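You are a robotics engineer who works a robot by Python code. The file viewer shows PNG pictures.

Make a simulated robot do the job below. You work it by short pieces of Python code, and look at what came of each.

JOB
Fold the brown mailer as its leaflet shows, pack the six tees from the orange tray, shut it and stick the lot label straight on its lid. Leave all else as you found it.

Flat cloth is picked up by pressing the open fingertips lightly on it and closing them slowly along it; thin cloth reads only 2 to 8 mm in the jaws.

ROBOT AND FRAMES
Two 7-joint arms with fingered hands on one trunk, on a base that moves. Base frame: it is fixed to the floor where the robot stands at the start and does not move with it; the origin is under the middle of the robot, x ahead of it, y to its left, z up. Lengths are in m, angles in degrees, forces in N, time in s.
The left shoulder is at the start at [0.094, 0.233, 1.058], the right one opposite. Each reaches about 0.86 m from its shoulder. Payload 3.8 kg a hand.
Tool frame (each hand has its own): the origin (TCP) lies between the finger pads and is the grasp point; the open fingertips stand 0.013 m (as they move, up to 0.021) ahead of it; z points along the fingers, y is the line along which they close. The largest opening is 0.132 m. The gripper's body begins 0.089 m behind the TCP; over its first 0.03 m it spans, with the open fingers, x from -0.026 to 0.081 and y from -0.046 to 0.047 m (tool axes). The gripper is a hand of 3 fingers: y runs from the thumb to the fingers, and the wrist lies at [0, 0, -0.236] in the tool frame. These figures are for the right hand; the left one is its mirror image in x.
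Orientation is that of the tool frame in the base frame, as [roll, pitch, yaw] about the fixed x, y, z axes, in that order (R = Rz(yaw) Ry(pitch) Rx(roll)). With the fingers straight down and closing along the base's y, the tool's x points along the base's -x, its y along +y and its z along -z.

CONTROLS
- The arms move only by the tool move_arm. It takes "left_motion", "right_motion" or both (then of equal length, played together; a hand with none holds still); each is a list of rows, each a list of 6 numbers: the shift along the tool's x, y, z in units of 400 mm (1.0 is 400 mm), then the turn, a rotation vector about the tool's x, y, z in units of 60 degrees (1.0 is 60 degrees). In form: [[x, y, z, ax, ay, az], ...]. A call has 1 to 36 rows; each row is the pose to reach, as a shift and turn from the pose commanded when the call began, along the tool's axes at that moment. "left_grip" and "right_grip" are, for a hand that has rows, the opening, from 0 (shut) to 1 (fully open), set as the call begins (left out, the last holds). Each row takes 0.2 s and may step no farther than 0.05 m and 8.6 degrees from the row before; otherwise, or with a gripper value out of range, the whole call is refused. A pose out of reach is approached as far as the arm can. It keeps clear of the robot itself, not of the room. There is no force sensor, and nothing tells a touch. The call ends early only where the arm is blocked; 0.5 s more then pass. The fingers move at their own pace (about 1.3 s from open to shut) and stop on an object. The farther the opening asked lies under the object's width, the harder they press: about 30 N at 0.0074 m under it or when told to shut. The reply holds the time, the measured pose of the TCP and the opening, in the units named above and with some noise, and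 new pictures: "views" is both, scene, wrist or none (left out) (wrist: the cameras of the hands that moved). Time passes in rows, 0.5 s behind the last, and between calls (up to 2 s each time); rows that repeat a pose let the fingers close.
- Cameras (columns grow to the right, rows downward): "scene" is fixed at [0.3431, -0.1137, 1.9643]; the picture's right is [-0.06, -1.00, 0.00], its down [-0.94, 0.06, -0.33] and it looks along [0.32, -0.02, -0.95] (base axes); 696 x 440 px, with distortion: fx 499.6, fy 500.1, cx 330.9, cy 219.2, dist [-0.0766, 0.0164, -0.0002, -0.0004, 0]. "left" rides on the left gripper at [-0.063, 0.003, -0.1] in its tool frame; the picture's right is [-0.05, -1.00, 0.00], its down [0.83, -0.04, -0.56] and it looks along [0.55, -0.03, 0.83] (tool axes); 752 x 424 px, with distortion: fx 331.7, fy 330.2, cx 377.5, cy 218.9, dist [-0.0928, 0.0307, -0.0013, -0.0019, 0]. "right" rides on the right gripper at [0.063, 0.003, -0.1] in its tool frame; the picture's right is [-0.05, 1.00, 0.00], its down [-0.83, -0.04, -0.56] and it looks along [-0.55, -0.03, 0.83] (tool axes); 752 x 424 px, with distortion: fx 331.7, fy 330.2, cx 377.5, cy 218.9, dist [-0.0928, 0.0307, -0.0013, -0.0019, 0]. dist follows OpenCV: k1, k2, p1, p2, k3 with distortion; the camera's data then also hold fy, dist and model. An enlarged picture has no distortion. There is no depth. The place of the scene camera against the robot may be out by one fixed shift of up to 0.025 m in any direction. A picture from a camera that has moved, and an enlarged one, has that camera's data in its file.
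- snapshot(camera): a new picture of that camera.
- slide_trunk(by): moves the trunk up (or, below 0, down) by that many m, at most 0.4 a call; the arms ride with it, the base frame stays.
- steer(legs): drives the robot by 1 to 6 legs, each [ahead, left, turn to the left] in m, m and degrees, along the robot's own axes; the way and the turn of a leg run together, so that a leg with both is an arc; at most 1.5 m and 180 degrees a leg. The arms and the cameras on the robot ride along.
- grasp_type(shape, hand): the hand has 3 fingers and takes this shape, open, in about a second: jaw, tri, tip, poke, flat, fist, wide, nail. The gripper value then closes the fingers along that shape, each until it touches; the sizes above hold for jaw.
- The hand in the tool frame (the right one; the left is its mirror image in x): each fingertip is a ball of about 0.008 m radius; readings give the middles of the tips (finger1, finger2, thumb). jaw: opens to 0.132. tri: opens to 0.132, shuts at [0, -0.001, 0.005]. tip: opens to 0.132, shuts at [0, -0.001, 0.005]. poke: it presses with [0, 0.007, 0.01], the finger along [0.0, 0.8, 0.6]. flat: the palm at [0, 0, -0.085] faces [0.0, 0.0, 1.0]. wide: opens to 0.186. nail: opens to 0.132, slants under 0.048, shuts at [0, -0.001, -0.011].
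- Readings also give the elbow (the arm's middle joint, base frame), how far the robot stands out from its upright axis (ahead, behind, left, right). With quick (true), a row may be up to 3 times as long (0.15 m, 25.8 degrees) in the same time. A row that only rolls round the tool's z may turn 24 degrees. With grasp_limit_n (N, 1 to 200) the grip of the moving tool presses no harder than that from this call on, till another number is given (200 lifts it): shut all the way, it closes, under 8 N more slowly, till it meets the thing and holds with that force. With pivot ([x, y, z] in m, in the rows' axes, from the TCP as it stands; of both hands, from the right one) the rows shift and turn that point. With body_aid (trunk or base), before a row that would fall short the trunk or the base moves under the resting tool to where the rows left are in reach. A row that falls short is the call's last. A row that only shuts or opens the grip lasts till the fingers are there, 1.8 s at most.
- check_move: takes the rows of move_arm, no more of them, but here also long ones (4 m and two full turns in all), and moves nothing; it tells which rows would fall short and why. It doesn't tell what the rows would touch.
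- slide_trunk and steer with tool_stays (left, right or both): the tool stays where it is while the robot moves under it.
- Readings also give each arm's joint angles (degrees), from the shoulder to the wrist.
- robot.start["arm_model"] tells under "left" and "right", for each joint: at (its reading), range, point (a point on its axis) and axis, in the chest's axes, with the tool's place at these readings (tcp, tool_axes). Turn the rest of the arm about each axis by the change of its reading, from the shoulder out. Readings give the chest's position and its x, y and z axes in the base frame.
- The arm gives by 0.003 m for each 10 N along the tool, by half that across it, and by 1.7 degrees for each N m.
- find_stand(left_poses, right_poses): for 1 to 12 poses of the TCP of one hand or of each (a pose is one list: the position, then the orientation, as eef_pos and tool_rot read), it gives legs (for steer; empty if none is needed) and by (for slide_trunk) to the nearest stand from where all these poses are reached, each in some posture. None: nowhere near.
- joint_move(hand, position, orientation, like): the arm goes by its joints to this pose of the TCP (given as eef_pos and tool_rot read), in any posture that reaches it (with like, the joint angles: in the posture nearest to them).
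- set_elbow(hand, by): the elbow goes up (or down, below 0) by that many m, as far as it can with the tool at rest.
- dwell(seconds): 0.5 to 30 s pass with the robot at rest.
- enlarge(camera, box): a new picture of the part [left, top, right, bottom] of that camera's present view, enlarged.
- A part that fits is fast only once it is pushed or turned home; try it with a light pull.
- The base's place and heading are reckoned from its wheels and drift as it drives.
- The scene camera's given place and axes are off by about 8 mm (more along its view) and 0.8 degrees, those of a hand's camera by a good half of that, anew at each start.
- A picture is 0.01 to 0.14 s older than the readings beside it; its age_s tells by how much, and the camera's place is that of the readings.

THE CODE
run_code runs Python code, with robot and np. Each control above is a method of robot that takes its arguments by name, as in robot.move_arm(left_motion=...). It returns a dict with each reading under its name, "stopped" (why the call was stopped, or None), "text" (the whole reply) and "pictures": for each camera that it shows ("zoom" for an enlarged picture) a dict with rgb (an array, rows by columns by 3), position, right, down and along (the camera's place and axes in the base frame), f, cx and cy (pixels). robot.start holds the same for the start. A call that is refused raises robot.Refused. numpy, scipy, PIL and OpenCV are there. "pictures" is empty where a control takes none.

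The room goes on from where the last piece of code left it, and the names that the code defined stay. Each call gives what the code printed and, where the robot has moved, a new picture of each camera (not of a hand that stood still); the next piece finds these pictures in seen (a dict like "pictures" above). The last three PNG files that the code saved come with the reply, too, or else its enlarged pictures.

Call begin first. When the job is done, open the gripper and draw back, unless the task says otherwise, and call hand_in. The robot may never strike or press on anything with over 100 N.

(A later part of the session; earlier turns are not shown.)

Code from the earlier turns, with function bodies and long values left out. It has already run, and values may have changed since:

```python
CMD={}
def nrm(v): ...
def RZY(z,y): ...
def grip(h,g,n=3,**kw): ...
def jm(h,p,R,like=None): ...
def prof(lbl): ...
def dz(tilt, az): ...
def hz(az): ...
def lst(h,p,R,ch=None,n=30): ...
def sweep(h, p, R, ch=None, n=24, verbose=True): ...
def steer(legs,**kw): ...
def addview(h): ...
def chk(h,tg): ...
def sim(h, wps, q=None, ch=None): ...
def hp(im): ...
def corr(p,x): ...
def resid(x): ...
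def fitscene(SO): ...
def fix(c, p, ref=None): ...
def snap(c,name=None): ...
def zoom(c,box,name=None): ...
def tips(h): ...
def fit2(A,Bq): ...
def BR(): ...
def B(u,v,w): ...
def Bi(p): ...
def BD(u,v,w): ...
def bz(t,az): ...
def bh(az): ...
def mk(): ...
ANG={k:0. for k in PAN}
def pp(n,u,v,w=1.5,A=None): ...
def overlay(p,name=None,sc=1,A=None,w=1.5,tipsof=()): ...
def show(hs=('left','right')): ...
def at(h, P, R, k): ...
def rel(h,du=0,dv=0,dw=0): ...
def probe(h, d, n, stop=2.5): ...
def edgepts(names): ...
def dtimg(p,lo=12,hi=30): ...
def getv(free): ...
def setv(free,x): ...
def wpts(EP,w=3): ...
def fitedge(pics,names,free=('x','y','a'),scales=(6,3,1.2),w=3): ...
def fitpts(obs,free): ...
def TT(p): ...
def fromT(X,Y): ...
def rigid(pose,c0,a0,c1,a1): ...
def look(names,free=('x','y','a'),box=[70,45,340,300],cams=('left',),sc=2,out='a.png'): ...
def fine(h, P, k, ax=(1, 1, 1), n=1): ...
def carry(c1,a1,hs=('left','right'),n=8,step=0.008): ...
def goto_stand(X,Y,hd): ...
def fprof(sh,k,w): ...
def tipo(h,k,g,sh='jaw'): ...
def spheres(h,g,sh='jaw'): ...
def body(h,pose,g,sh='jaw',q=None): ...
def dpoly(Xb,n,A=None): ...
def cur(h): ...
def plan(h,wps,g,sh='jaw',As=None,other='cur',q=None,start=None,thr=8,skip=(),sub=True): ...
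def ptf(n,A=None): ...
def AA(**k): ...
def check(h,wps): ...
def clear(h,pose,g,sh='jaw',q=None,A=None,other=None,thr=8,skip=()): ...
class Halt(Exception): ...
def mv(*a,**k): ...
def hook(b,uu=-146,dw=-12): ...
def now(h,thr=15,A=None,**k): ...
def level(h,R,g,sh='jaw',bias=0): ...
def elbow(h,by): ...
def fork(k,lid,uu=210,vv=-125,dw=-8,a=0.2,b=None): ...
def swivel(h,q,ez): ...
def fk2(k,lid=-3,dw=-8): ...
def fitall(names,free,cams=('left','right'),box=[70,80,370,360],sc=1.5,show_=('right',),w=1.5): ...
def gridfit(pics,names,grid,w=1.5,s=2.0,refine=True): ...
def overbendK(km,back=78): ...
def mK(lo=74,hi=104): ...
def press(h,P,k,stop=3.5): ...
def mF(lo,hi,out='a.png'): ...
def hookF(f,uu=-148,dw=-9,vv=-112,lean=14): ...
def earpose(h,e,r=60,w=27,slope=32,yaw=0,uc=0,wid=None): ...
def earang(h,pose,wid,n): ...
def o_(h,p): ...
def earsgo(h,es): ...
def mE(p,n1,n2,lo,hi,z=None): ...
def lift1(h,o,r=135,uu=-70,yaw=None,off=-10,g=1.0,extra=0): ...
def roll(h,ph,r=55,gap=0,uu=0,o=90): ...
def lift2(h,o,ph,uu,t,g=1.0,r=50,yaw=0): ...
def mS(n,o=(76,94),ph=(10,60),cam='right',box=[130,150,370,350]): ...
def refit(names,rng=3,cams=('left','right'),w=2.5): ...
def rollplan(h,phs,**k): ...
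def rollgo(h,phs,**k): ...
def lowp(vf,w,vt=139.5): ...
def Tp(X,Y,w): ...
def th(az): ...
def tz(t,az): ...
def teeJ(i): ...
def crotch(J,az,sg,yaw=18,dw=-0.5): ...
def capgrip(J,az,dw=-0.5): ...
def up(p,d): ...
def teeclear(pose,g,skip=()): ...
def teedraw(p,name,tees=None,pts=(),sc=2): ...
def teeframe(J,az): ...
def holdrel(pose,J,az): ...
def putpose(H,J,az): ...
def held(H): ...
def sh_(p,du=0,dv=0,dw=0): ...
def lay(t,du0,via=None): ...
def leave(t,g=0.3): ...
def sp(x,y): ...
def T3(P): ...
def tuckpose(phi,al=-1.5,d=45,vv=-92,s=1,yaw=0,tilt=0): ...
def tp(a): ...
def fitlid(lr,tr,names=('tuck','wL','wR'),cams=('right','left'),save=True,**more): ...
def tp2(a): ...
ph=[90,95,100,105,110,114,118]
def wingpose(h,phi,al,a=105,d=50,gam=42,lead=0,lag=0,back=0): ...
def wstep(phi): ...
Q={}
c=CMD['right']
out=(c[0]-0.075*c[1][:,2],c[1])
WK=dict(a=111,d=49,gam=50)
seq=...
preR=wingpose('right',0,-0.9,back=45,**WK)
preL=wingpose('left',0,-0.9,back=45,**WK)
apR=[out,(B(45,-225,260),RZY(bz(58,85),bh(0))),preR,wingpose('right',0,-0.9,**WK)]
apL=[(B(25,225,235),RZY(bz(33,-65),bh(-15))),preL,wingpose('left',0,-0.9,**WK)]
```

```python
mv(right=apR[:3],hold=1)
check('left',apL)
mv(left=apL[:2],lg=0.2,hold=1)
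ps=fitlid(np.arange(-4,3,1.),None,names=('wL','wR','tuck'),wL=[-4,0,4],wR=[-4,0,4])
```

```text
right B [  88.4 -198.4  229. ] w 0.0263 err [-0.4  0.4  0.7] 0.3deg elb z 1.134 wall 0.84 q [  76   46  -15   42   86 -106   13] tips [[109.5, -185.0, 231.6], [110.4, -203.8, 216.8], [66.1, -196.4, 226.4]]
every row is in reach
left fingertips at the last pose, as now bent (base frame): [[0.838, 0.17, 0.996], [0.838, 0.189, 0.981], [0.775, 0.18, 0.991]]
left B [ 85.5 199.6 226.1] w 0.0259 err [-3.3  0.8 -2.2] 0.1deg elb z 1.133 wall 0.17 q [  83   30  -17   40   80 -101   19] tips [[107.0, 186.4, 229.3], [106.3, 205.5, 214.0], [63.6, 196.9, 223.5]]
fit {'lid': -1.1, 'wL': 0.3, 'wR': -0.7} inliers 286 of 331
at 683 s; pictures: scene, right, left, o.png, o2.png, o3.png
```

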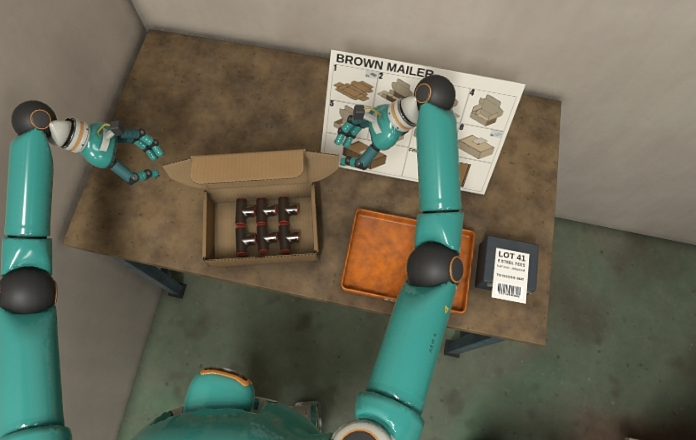

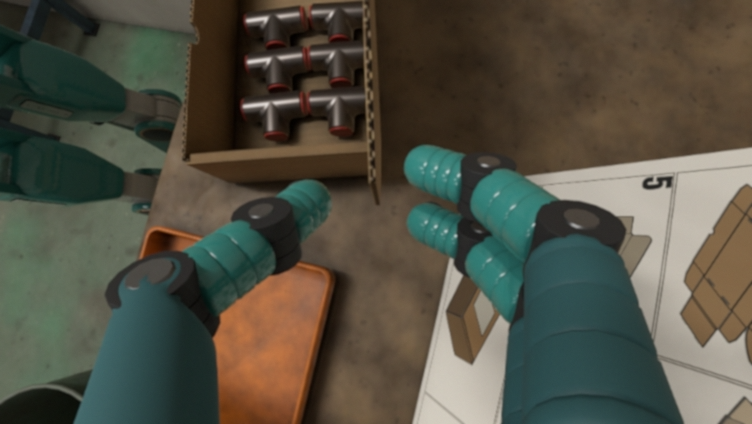

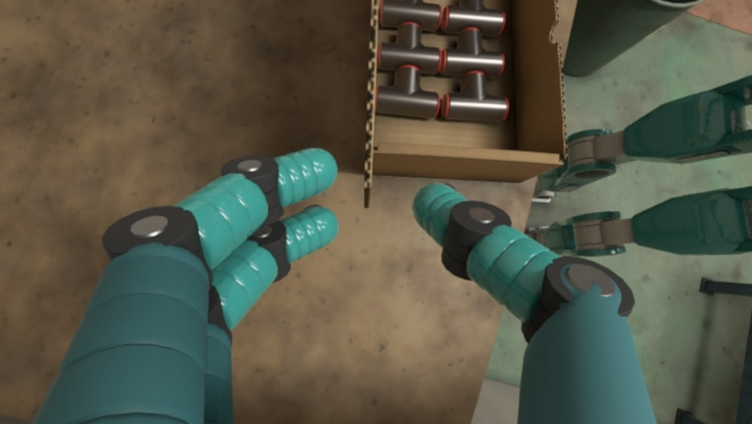

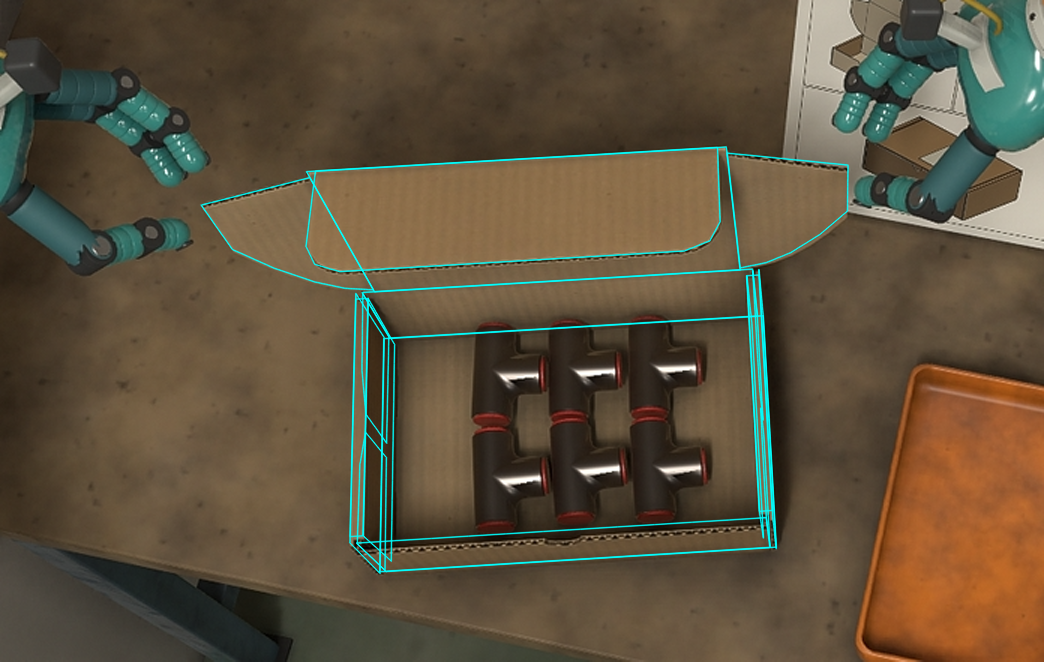

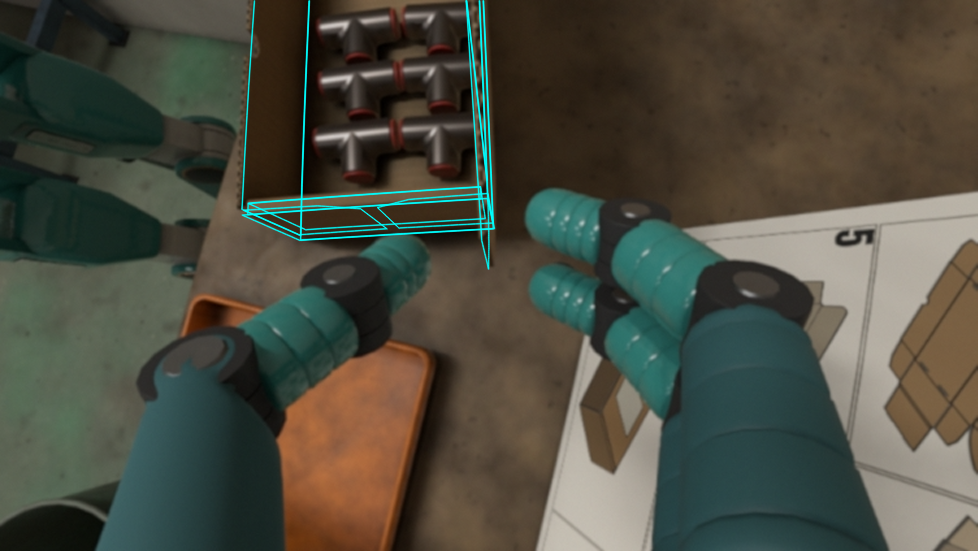

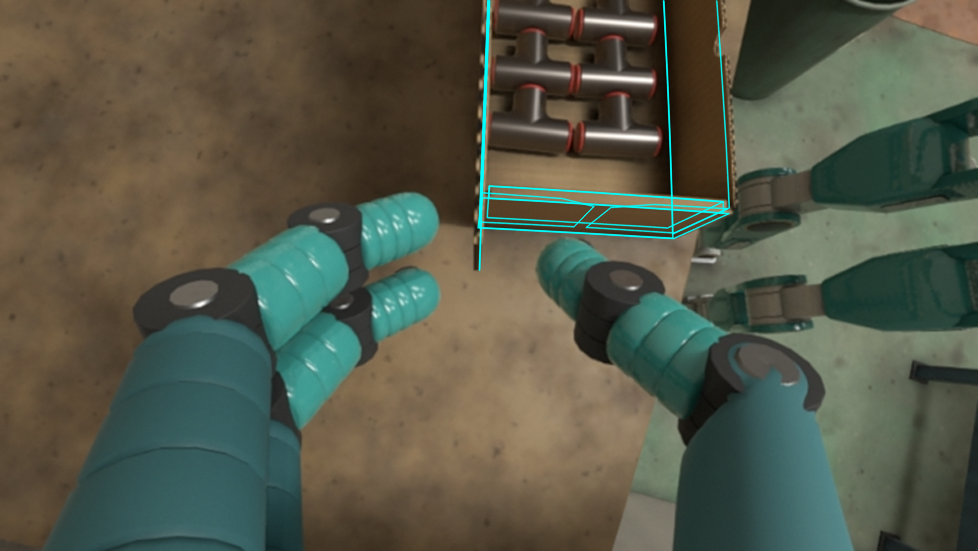

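```python
elbow('left',-0.04)
ANG.update(wL=0,wR=0)
OF={'left':np.array([2.5,-0.5,1.5]),'right':np.zeros(3)}
def wp_(h,p,al,**k):
    kk=dict(wstep(p),**WK);kk.update(k);return sh_(wingpose(h,p,al,**kk),*OF[h])
mv(left=[wp_('left',0,-1.1)],right=[wp_('right',0,-1.1)],step=0.015,hold=1)
mv(left=(None,None),right=(None,None),lg=0,rg=0,hold=3,grasp_limit_n=25)
def wings(S,**k):
    mv(left=[wp_('left',p,al) for p,al in S],right=[wp_('right',p,al) for p,al in S],ang=6,step=0.01,hold=1,**k)
wings([(4,0),(8,1),(14,2),(20,3),(27,3),(35,3)])
ps=fitlid(np.arange(-2,12,2.),None,names=('wL','wR','tuck'),wL=np.arange(10,50,5),wR=np.arange(10,50,5))
```

```text
left B [ 85.9 198.4 228.6] w 0.0259 err [-2.8 -0.4  0.3] 0.1deg elb z 1.118 wall 0.21 q [  82   20   11   40   51 -111   14] tips [[107.5, 185.2, 231.8], [106.7, 204.3, 216.5], [64.0, 195.7, 226.0]]
left B [ 89.1 168.4 194.9] w 0.0259 err [-1.5 -1.  -0.4] 0.3deg elb z 1.103 wall 0.23 q [  80   17   10   40   50 -107   14] tips [[110.6, 155.2, 198.1], [109.8, 174.4, 182.9], [67.2, 165.7, 192.2]]
right B [  88.6 -167.9  194.3] w 0.0263 err [0.5 2.  0.5] 0.5deg elb z 1.104 wall 0.84 q [  72   43  -15   47   85 -102   15] tips [[109.7, -154.5, 197.1], [110.6, -173.3, 182.2], [66.3, -165.9, 191.5]]
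left B [ 89.1 167.9 194. ] w 0.0007 err [-1.5 -1.5 -1.3] 0.3deg elb z 1.100 wall 0.23 q [  80   17   10   40   50 -107   14] tips [[96.1, 155.5, 197.7], [95.7, 173.9, 182.4], [81.5, 166.6, 191.4]]
right B [  88.9 -169.5  192.5] w 0.0 err [ 0.8  0.4 -1.3] 0.4deg elb z 1.105 wall 0.84 q [  71   43  -15   47   85 -102   15] tips [[95.2, -157.6, 195.9], [94.9, -176.6, 181.5], [81.9, -167.9, 190.3]]
left B [ 50.4 159.3 193.4] w 0.0 err [-1.5 -0.6 -0.9] 0.4deg elb z 0.952 wall 0.29 q [  54    2    8  101   23 -105   67] tips [[63.3, 155.0, 197.8], [52.4, 170.1, 181.5], [46.8, 152.4, 190.8]]
right B [  49.8 -158.7  192.1] w 0.0 err [ 0.5  1.7 -0.7] 0.4deg elb z 1.017 wall 0.94 q [ 44  50  -9 106  63 -81  88] tips [[62.2, -154.8, 196.4], [51.5, -169.6, 179.9], [46.7, -152.3, 189.6]]
fit {'lid': 3.3, 'wL': 36.4, 'wR': 35.2} inliers 243 of 343
at 690 s; pictures: scene, right, left, o.png, o2.png, o3.png
```

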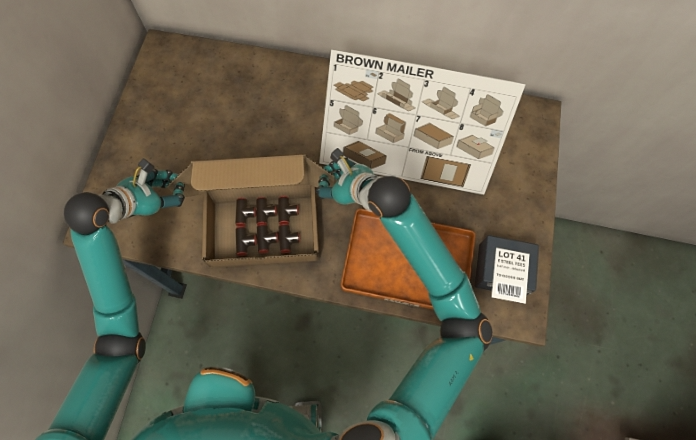

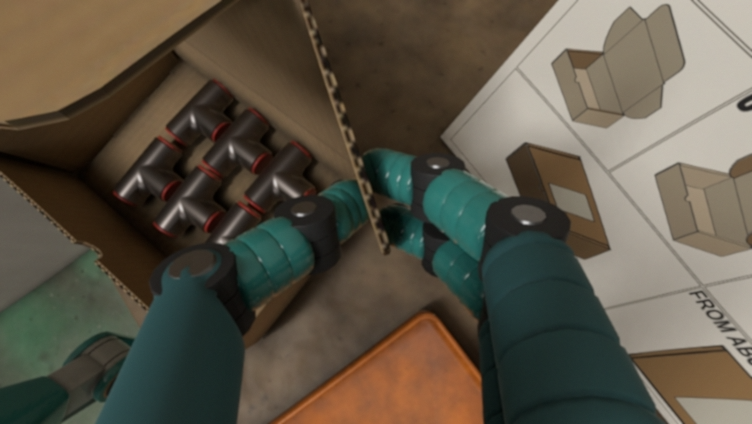

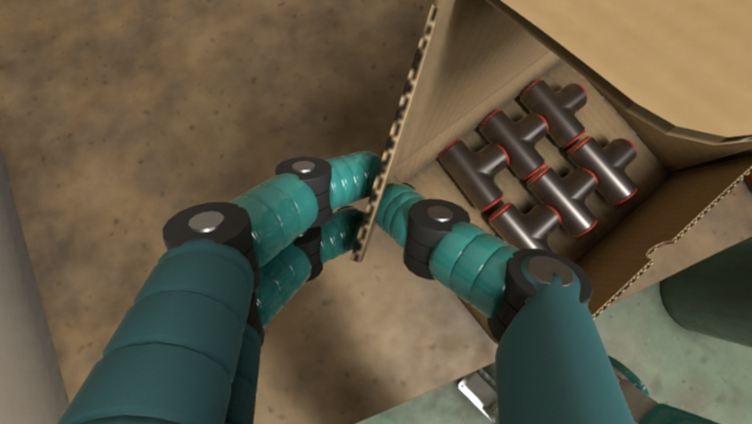

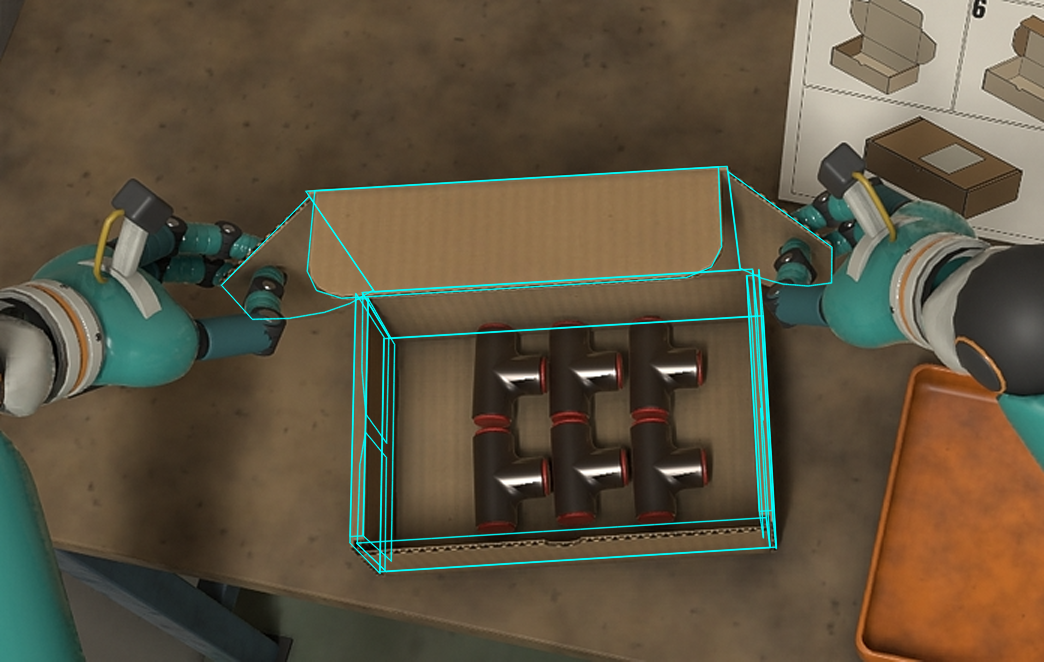

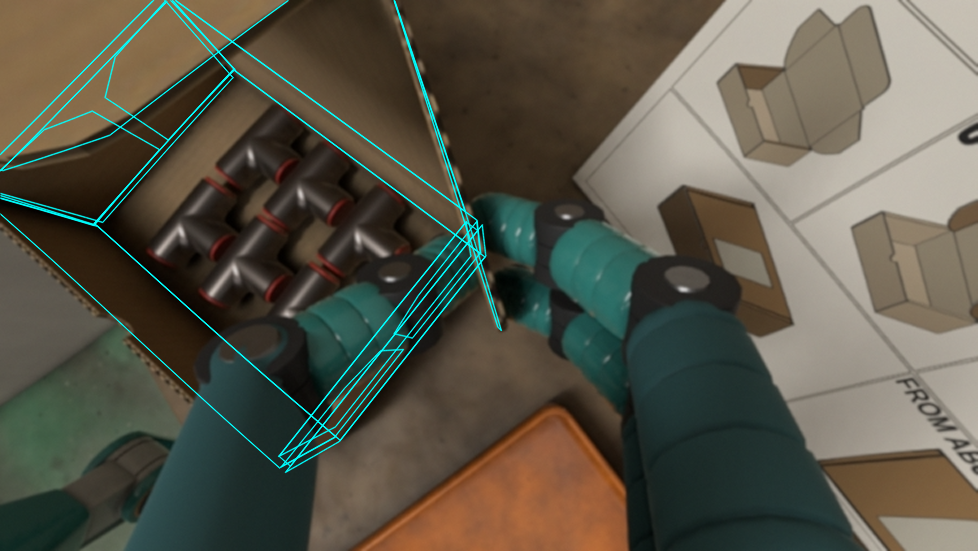

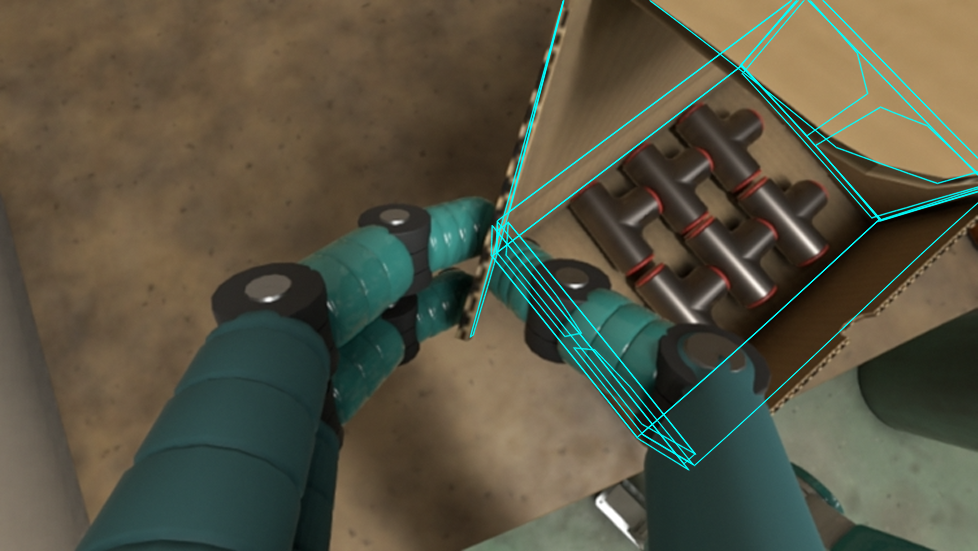

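```python
S=[(p,2) for p in (43,50,58,65,73,80,87,94,102)]
check('left',[wp_('left',p,al) for p,al in S]);check('right',[wp_('right',p,al) for p,al in S])
wings(S)
ps=fitlid(np.arange(-2,8,2.),None,names=('wL','wR','tuck'),wL=np.arange(90,115,4),wR=np.arange(90,115,4))
```

```text
every row is in reach
left fingertips at the last pose, as now bent (base frame): [[0.765, 0.127, 0.996], [0.748, 0.127, 0.979], [0.753, 0.115, 0.994]]
every row is in reach
right fingertips at the last pose, as now bent (base frame): [[0.763, -0.101, 0.995], [0.746, -0.1, 0.978], [0.752, -0.088, 0.992]]
left B [ 29.  112.5 193. ] w 0.0005 err [-4.   3.4 -1. ] 0.7deg elb z 0.930 wall 0.35 q [ 47  -9   0 110   2 -99 108] tips [[41.1, 119.1, 196.3], [22.9, 115.5, 180.1], [30.9, 103.0, 192.8]]
right B [  30.8 -110.5  191. ] w 0.0 err [ 0.3 -0.9 -1.5] 0.6deg elb z 0.966 wall 0.89 q [ 41  37 -10 120  37 -89 137] tips [[43.2, -117.7, 193.7], [25.1, -114.0, 177.8], [32.8, -101.4, 191.0]]
fit {'lid': 2.2, 'wL': 99.8, 'wR': 99.8} inliers 243 of 432
at 693 s; pictures: scene, right, left, o.png, o2.png, o3.png
```

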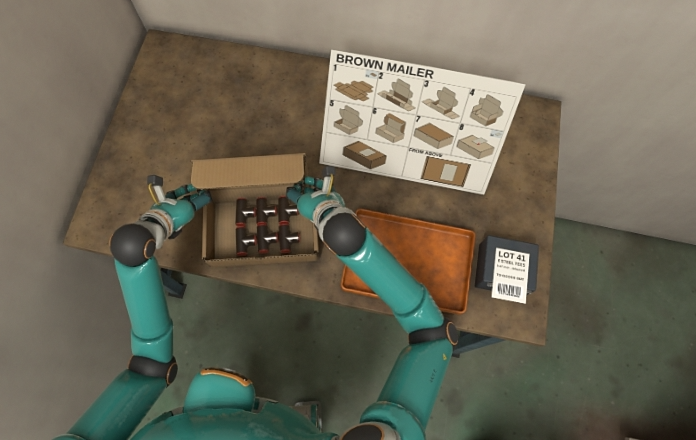

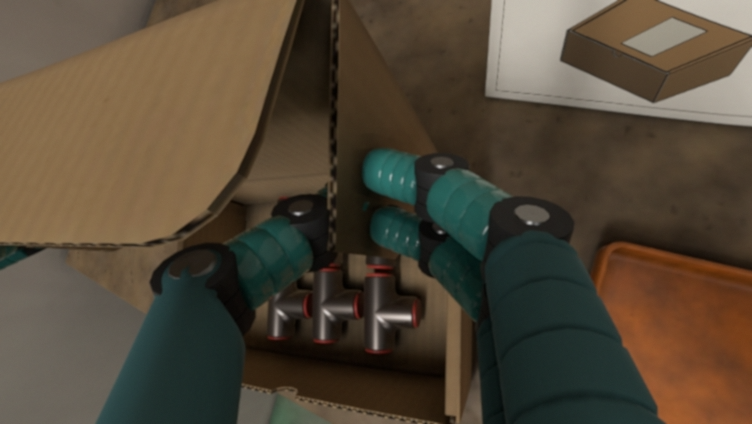

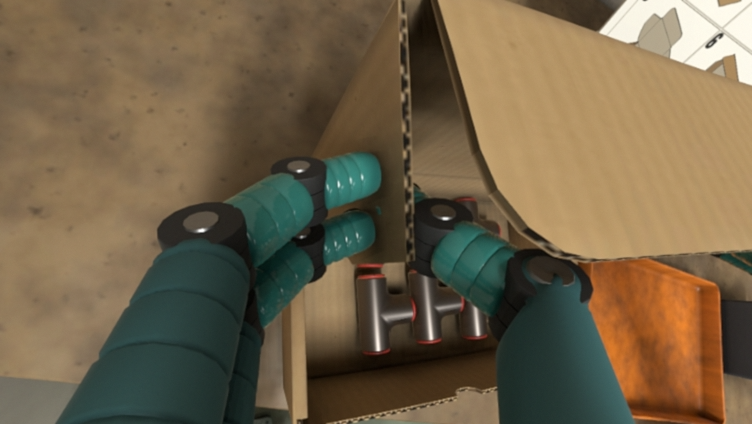

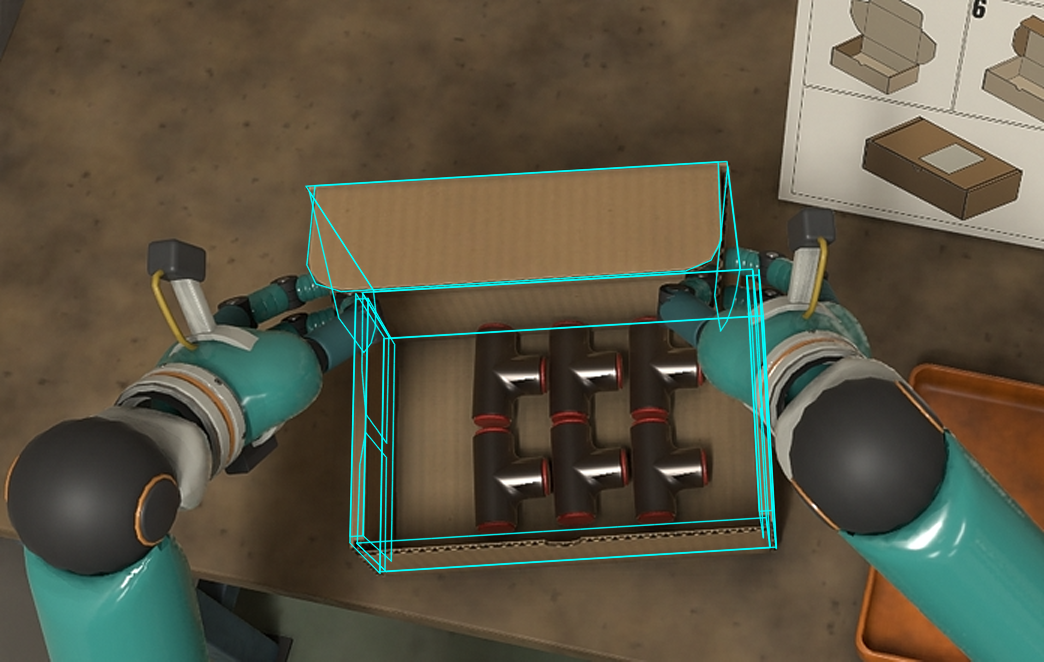

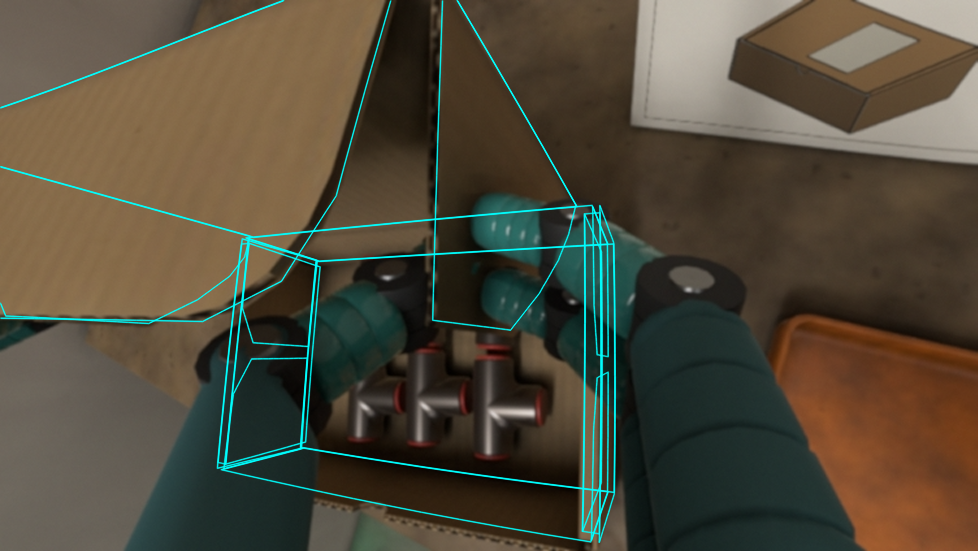

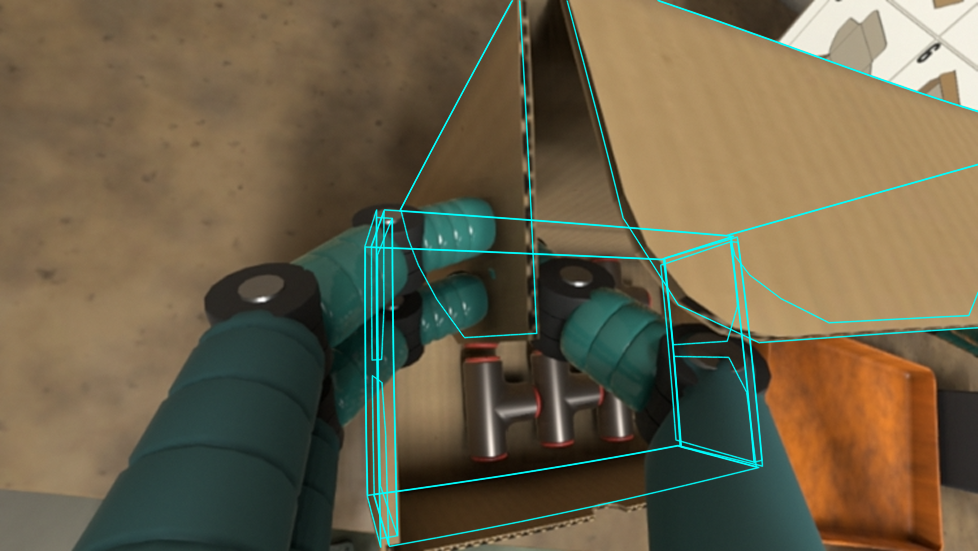

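```python
S=[(102,a) for a in (6,10,14,18,22,26,30)]
check('left',[wp_('left',p,al) for p,al in S]+[wp_('left',102,48)]);check('right',[wp_('right',p,al) for p,al in S]+[wp_('right',102,48)])
wings(S)
ps=fitlid(np.arange(24,36,2.),None,names=('wL','wR','tuck'),wL=np.arange(94,107,4),wR=np.arange(94,107,4))
```

```text
every row is in reach
left fingertips at the last pose, as now bent (base frame): [[0.693, 0.129, 0.932], [0.692, 0.126, 0.908], [0.688, 0.113, 0.922]]
every row is in reach
right fingertips at the last pose, as now bent (base frame): [[0.692, -0.101, 0.93], [0.691, -0.098, 0.906], [0.687, -0.085, 0.921]]
left B [-17.  111.6 157.2] w 0.0007 err [-3.1  2.5  1.2] 0.7deg elb z 0.857 wall 0.37 q [ 16  -7 -16 124  -3 -58 101] tips [[-6.8, 117.4, 165.3], [-16.3, 114.6, 142.9], [-15.2, 102.1, 157.9]]
right B [ -15.4 -110.4  156. ] w 0.0 err [ 1.  -0.8  1.5] 0.6deg elb z 0.898 wall 0.93 q [ 14  33 -16 132   4 -54 135] tips [[-5.7, -117.7, 164.2], [-14.2, -114.1, 141.6], [-13.6, -101.4, 156.9]]
fit {'lid': 29.6, 'wL': 101.5, 'wR': 100.5} inliers 190 of 438
at 695 s; pictures: scene, right, left, o.png, o2.png, o3.png
```

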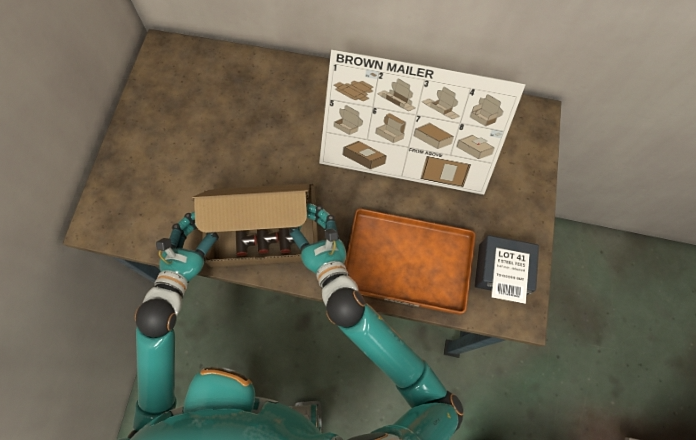

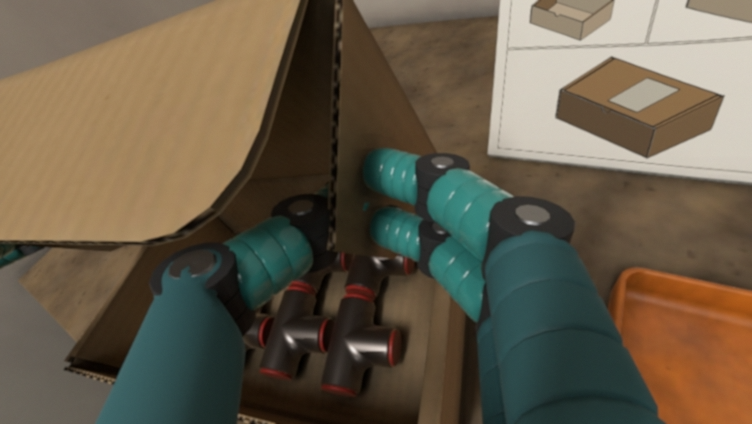

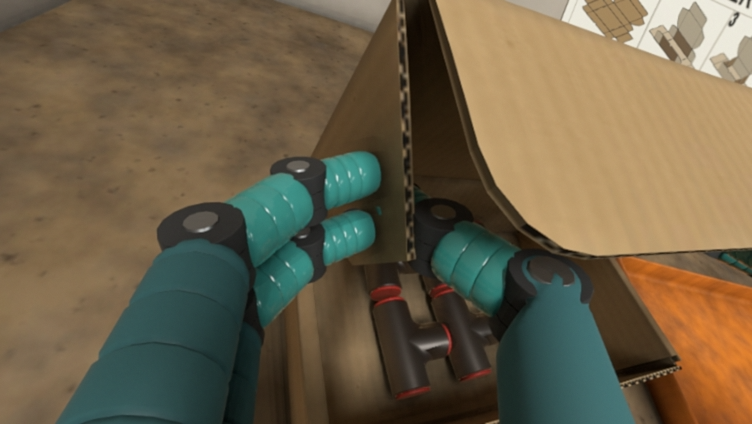

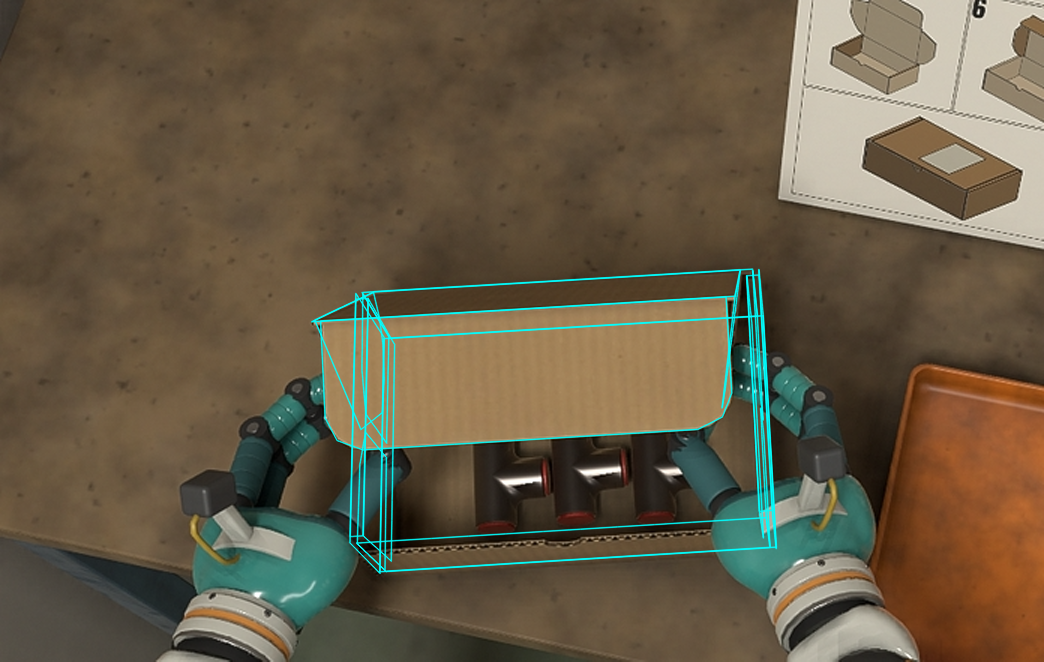

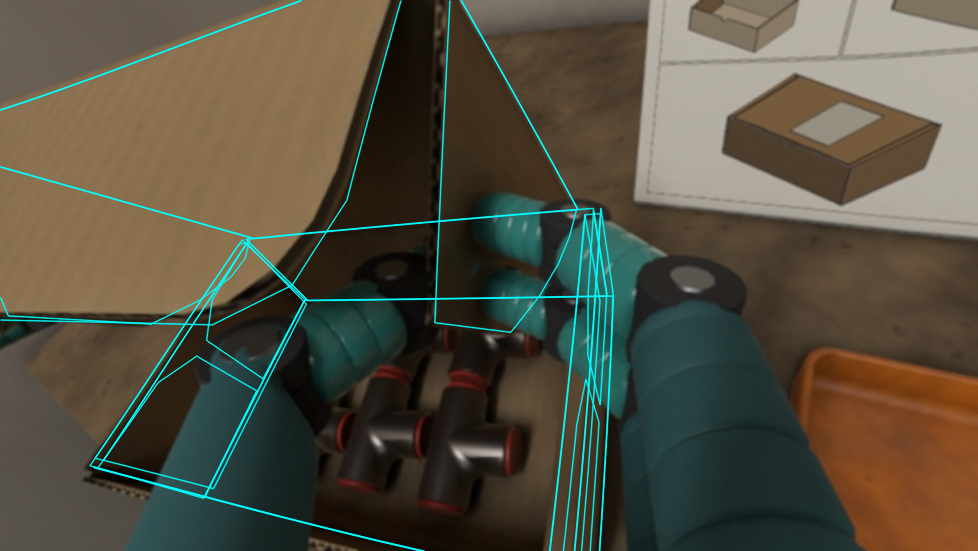

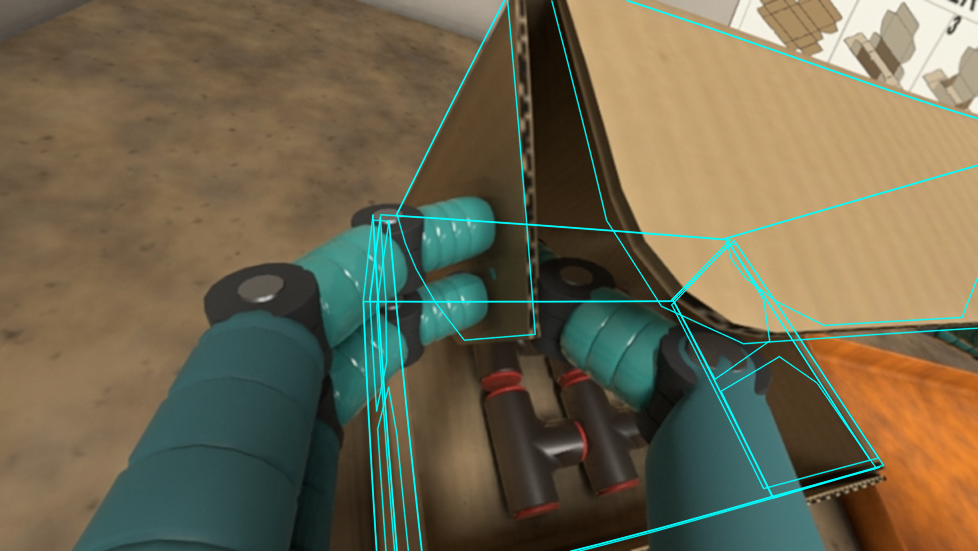

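```python
S=[(102,a) for a in (34,38,42,46,50)]+[(96,50),(90,50)]
for h in('left','right'): plan(h,[wp_(h,p,al) for p,al in S],0.02,As=[dict(lid=al,wL=p,wR=p) for p,al in S],thr=10,skip=('wL','wR','tuck'))
wings(S)
ps=fitlid(np.arange(44,56,2.),None,names=('wL','wR','tuck'),wL=np.arange(86,99,4),wR=np.arange(86,99,4))
```

```text
0 ok [ 13  -5 -18 122  -3 -49 101] ez 0.85 wall 0.37 {}
1 ok [ 10  -4 -19 121  -3 -40 100] ez 0.85 wall 0.36 {}
2 ok [  7  -3 -20 119  -4 -32 100] ez 0.85 wall 0.36 {}
3 ok [  5  -2 -21 116  -4 -23 100] ez 0.85 wall 0.36 {}
4 ok [  4  -2 -21 113  -5 -15 100] ez 0.85 wall 0.36 {}
5 ok [  5   2 -22 114  -4 -18  99] ez 0.85 wall 0.34 {}
6 ok [  6   5 -22 116  -5 -21  98] ez 0.85 wall 0.32 {}
0 ok [ 10  31 -16 131   0 -46 134] ez 0.89 wall 0.94 {}
1 ok [  6  29 -17 129  -6 -38 134] ez 0.88 wall 0.93 {}
2 ok [  3  26 -16 127 -11 -31 134] ez 0.88 wall 0.93 {}
3 ok [  1  23 -16 124 -15 -22 134] ez 0.87 wall 0.92 {}
4 ok [ -1  19 -14 120 -20 -14 133] ez 0.86 wall 0.90 {'oR:f2': 10, 'sR:f2': 10}
5 ok [ -1  24 -15 121 -19 -15 133] ez 0.87 wall 0.93 {}
6 ok [  0  28 -16 122 -18 -18 132] ez 0.88 wall 0.94 {}
left B [-36.3 120.4 118.5] w 0.001 err [-2.2  0.9  1.6] 0.3deg elb z 0.846 wall 0.32 q [  6   4 -22 116  -4 -21  96] tips [[-29.3, 124.0, 130.3], [-30.0, 125.0, 106.4], [-35.4, 110.7, 118.3]]
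right B [ -37.2 -119.4  116.5] w 0.0 err [-0.6  0.5  1.1] 0.3deg elb z 0.881 wall 0.94 q [  0  28 -16 123 -18 -18 131] tips [[-30.6, -124.6, 128.5], [-31.1, -124.8, 104.1], [-36.3, -110.8, 116.9]]
fit {'lid': 49.8, 'wL': 89.8, 'wR': 89.7} inliers 215 of 396
at 697 s; pictures: scene, right, left, o.png, o2.png, o3.png
```

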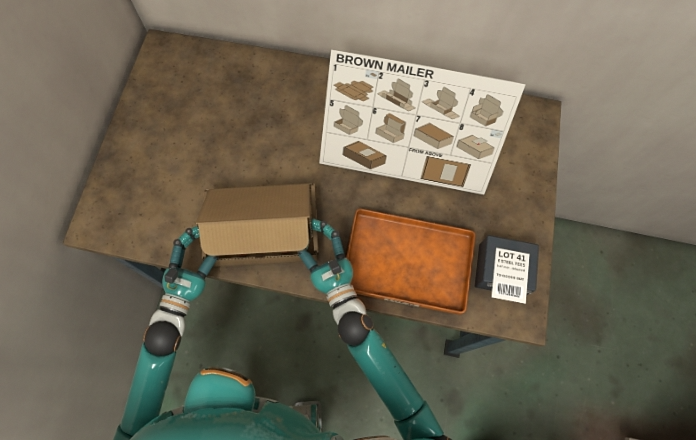

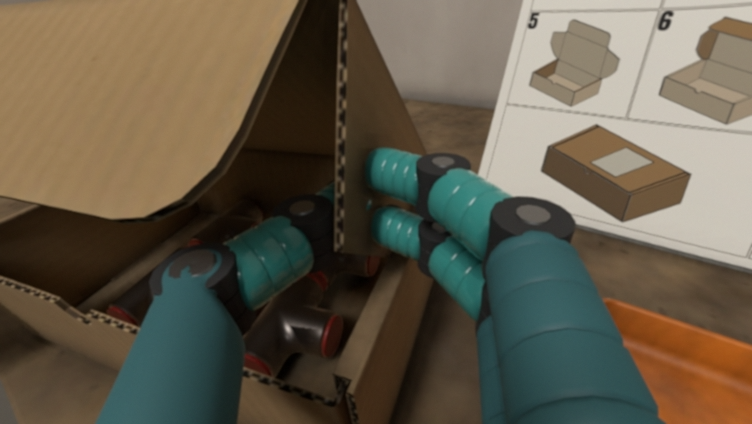

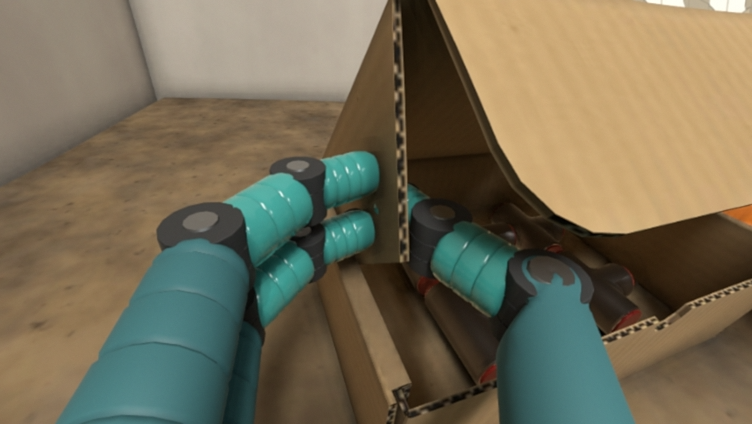

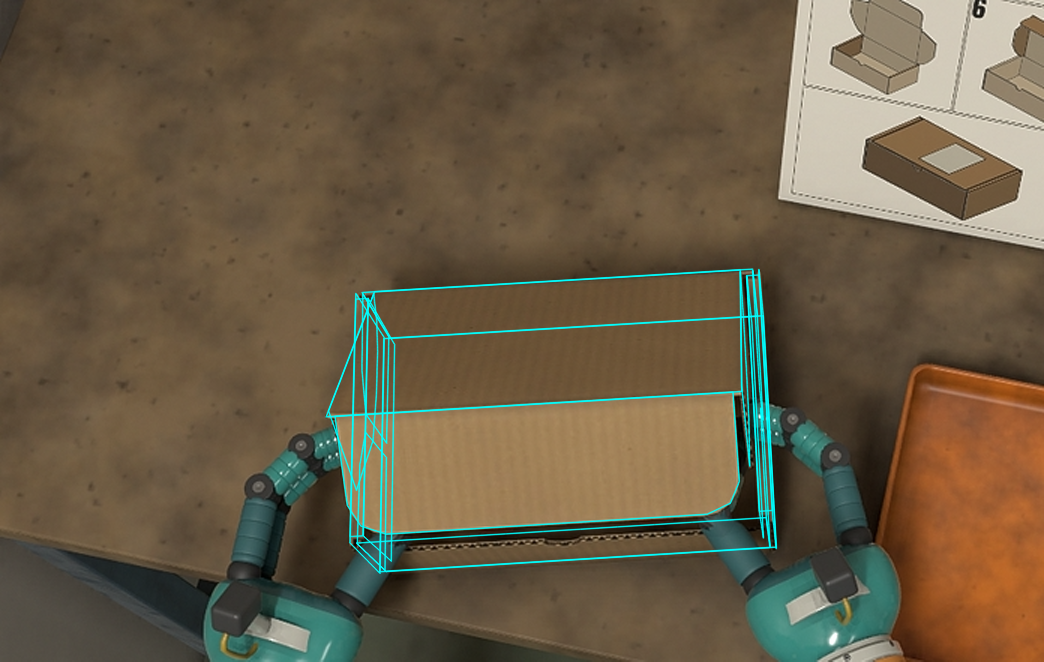

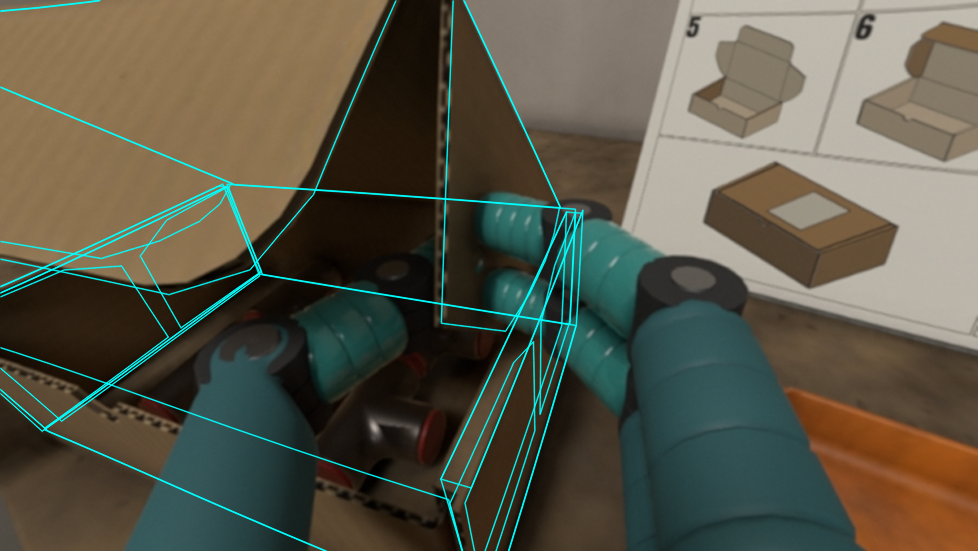

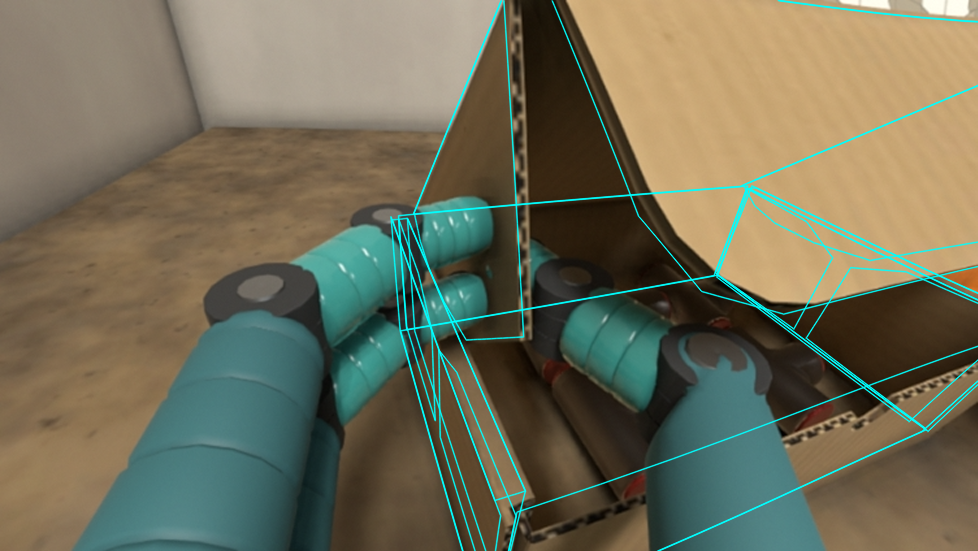

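```python
ANG.update(lid=50,wL=90,wR=90,F=85)
RV=RZY([0,0,-1],bh(90))
def lidpose(al,a=65,vv=-35,off=0,R=RV,k=0):
    return at('right',B(*pp('lid',160+a,vv,-8.7-off,AA(lid=al))),R,tipo('right',k,0))
c=CMD['right']
wR_=[sh_(c,-45,0,0),sh_(c,-65,-45,5),(B(-100,-190,200),RZY(bz(55,25),bh(-65))),(B(-60,-170,255),RZY(bz(20,25),bh(-10))),(B(20,-80,245),RZY(bz(0,0),bh(70))),lidpose(50,off=40),lidpose(50,off=3)]
print(np.degrees(np.arctan2(c[1][1,1],c[1][0,1])))
q=plan('right',wR_,0.1,thr=12)
```

```text
-70.79719618092294
0 ok [ -8  27 -16 129 -20 -16 130] ez 0.89 wall 0.95 {'wR:f2tip': 5, 'wR:f1tip': 5, 'wR:thtip': 5, 'wR:th': 6, 'wR:f1': 10, 'wR:f2': 10}
1 ok [-14  32 -10 131 -17 -11 133] ez 0.91 wall 0.99 {}
2 IK FAILS [  3  88   0 142  47 -42 137] ez 1.15 wall 1.09 {}
3 IK FAILS [ 68  75 -34 120  86 -93  73] ez 1.18 wall 0.98 {}
4 ok [  91   45  -52   78   85 -108  -17] ez 1.19 wall 0.80 {}
5 ok [ 91  32 -58  55  79 -98 -48] ez 1.17 wall 0.73 {}
6 ok [ 86  35 -58  65  78 -96 -42] ez 1.15 wall 0.76 {'lid:f1tip': 4, 'lid:f1': 6}
at 697 s; pictures: none, as the robot has not moved
```

```python
wR_=[sh_(c,-45,0,0),sh_(c,-55,-75,12),(B(-20,-230,190),RZY(bz(55,35),bh(-50))),(B(10,-170,240),RZY(bz(20,45),bh(10))),(B(30,-80,235),RZY(bz(0,0),bh(70))),lidpose(50,off=40),lidpose(50,off=3)]
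q=plan('right',wR_,0.1,thr=14)
check('right',wR_)
```

```text
0 ok [ -8  27 -16 129 -20 -16 130] ez 0.89 wall 0.95 {'tuck:th': 14, 'wR:f2tip': 5, 'wR:f1tip': 5, 'wR:thtip': 5, 'wR:th': 6, 'wR:f1': 10, 'wR:f2': 10}
1 ok [-14  37  -6 130 -14  -9 135] ez 0.93 wall 1.01 {}
2 ok [ 49 102 -56 124  71 -14 110] ez 1.24 wall 1.07 {}
3 ok [ 84  75 -59 100  96 -77  40] ez 1.22 wall 0.96 {}
4 ok [ 98  48 -67  75  94 -98 -19] ez 1.23 wall 0.81 {}
5 ok [ 96  35 -70  55  89 -92 -47] ez 1.19 wall 0.74 {}
6 ok [ 92  38 -71  65  88 -89 -41] ez 1.18 wall 0.76 {'lid:f1tip': 4, 'lid:f1': 6, 'lid:thtip': 12}
every row is in reach
right fingertips at the last pose, as now bent (base frame): [[0.763, -0.023, 0.932], [0.787, -0.022, 0.933], [0.775, -0.037, 0.933]]
at 697 s; pictures: scene
```

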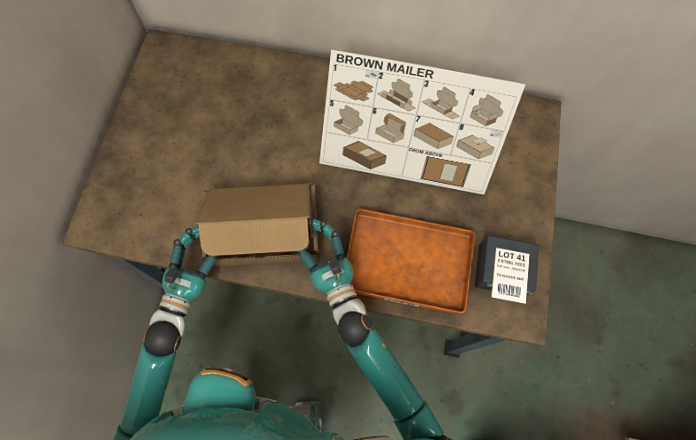

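```python
grip('right',0.12,n=3)
mv(right=wR_[:2],step=0.015,hold=1)
ps=fitlid(np.arange(44,56,2.),None,names=('wL','wR','tuck'),wR=np.arange(78,99,4))
```

```text
right B [ -93.2 -194.4  126.7] w 0.0168 err [-1.6  0.6 -0.7] 0.3deg elb z 0.926 wall 1.01 q [-14  36  -6 129 -11  -9 132] tips [[-82.8, -207.4, 139.3], [-83.0, -208.1, 114.8], [-94.5, -176.7, 126.6]]
fit {'lid': 50.1, 'wR': 90.9} inliers 310 of 456
at 701 s; pictures: scene, right, left, o.png, o2.png, o3.png
```

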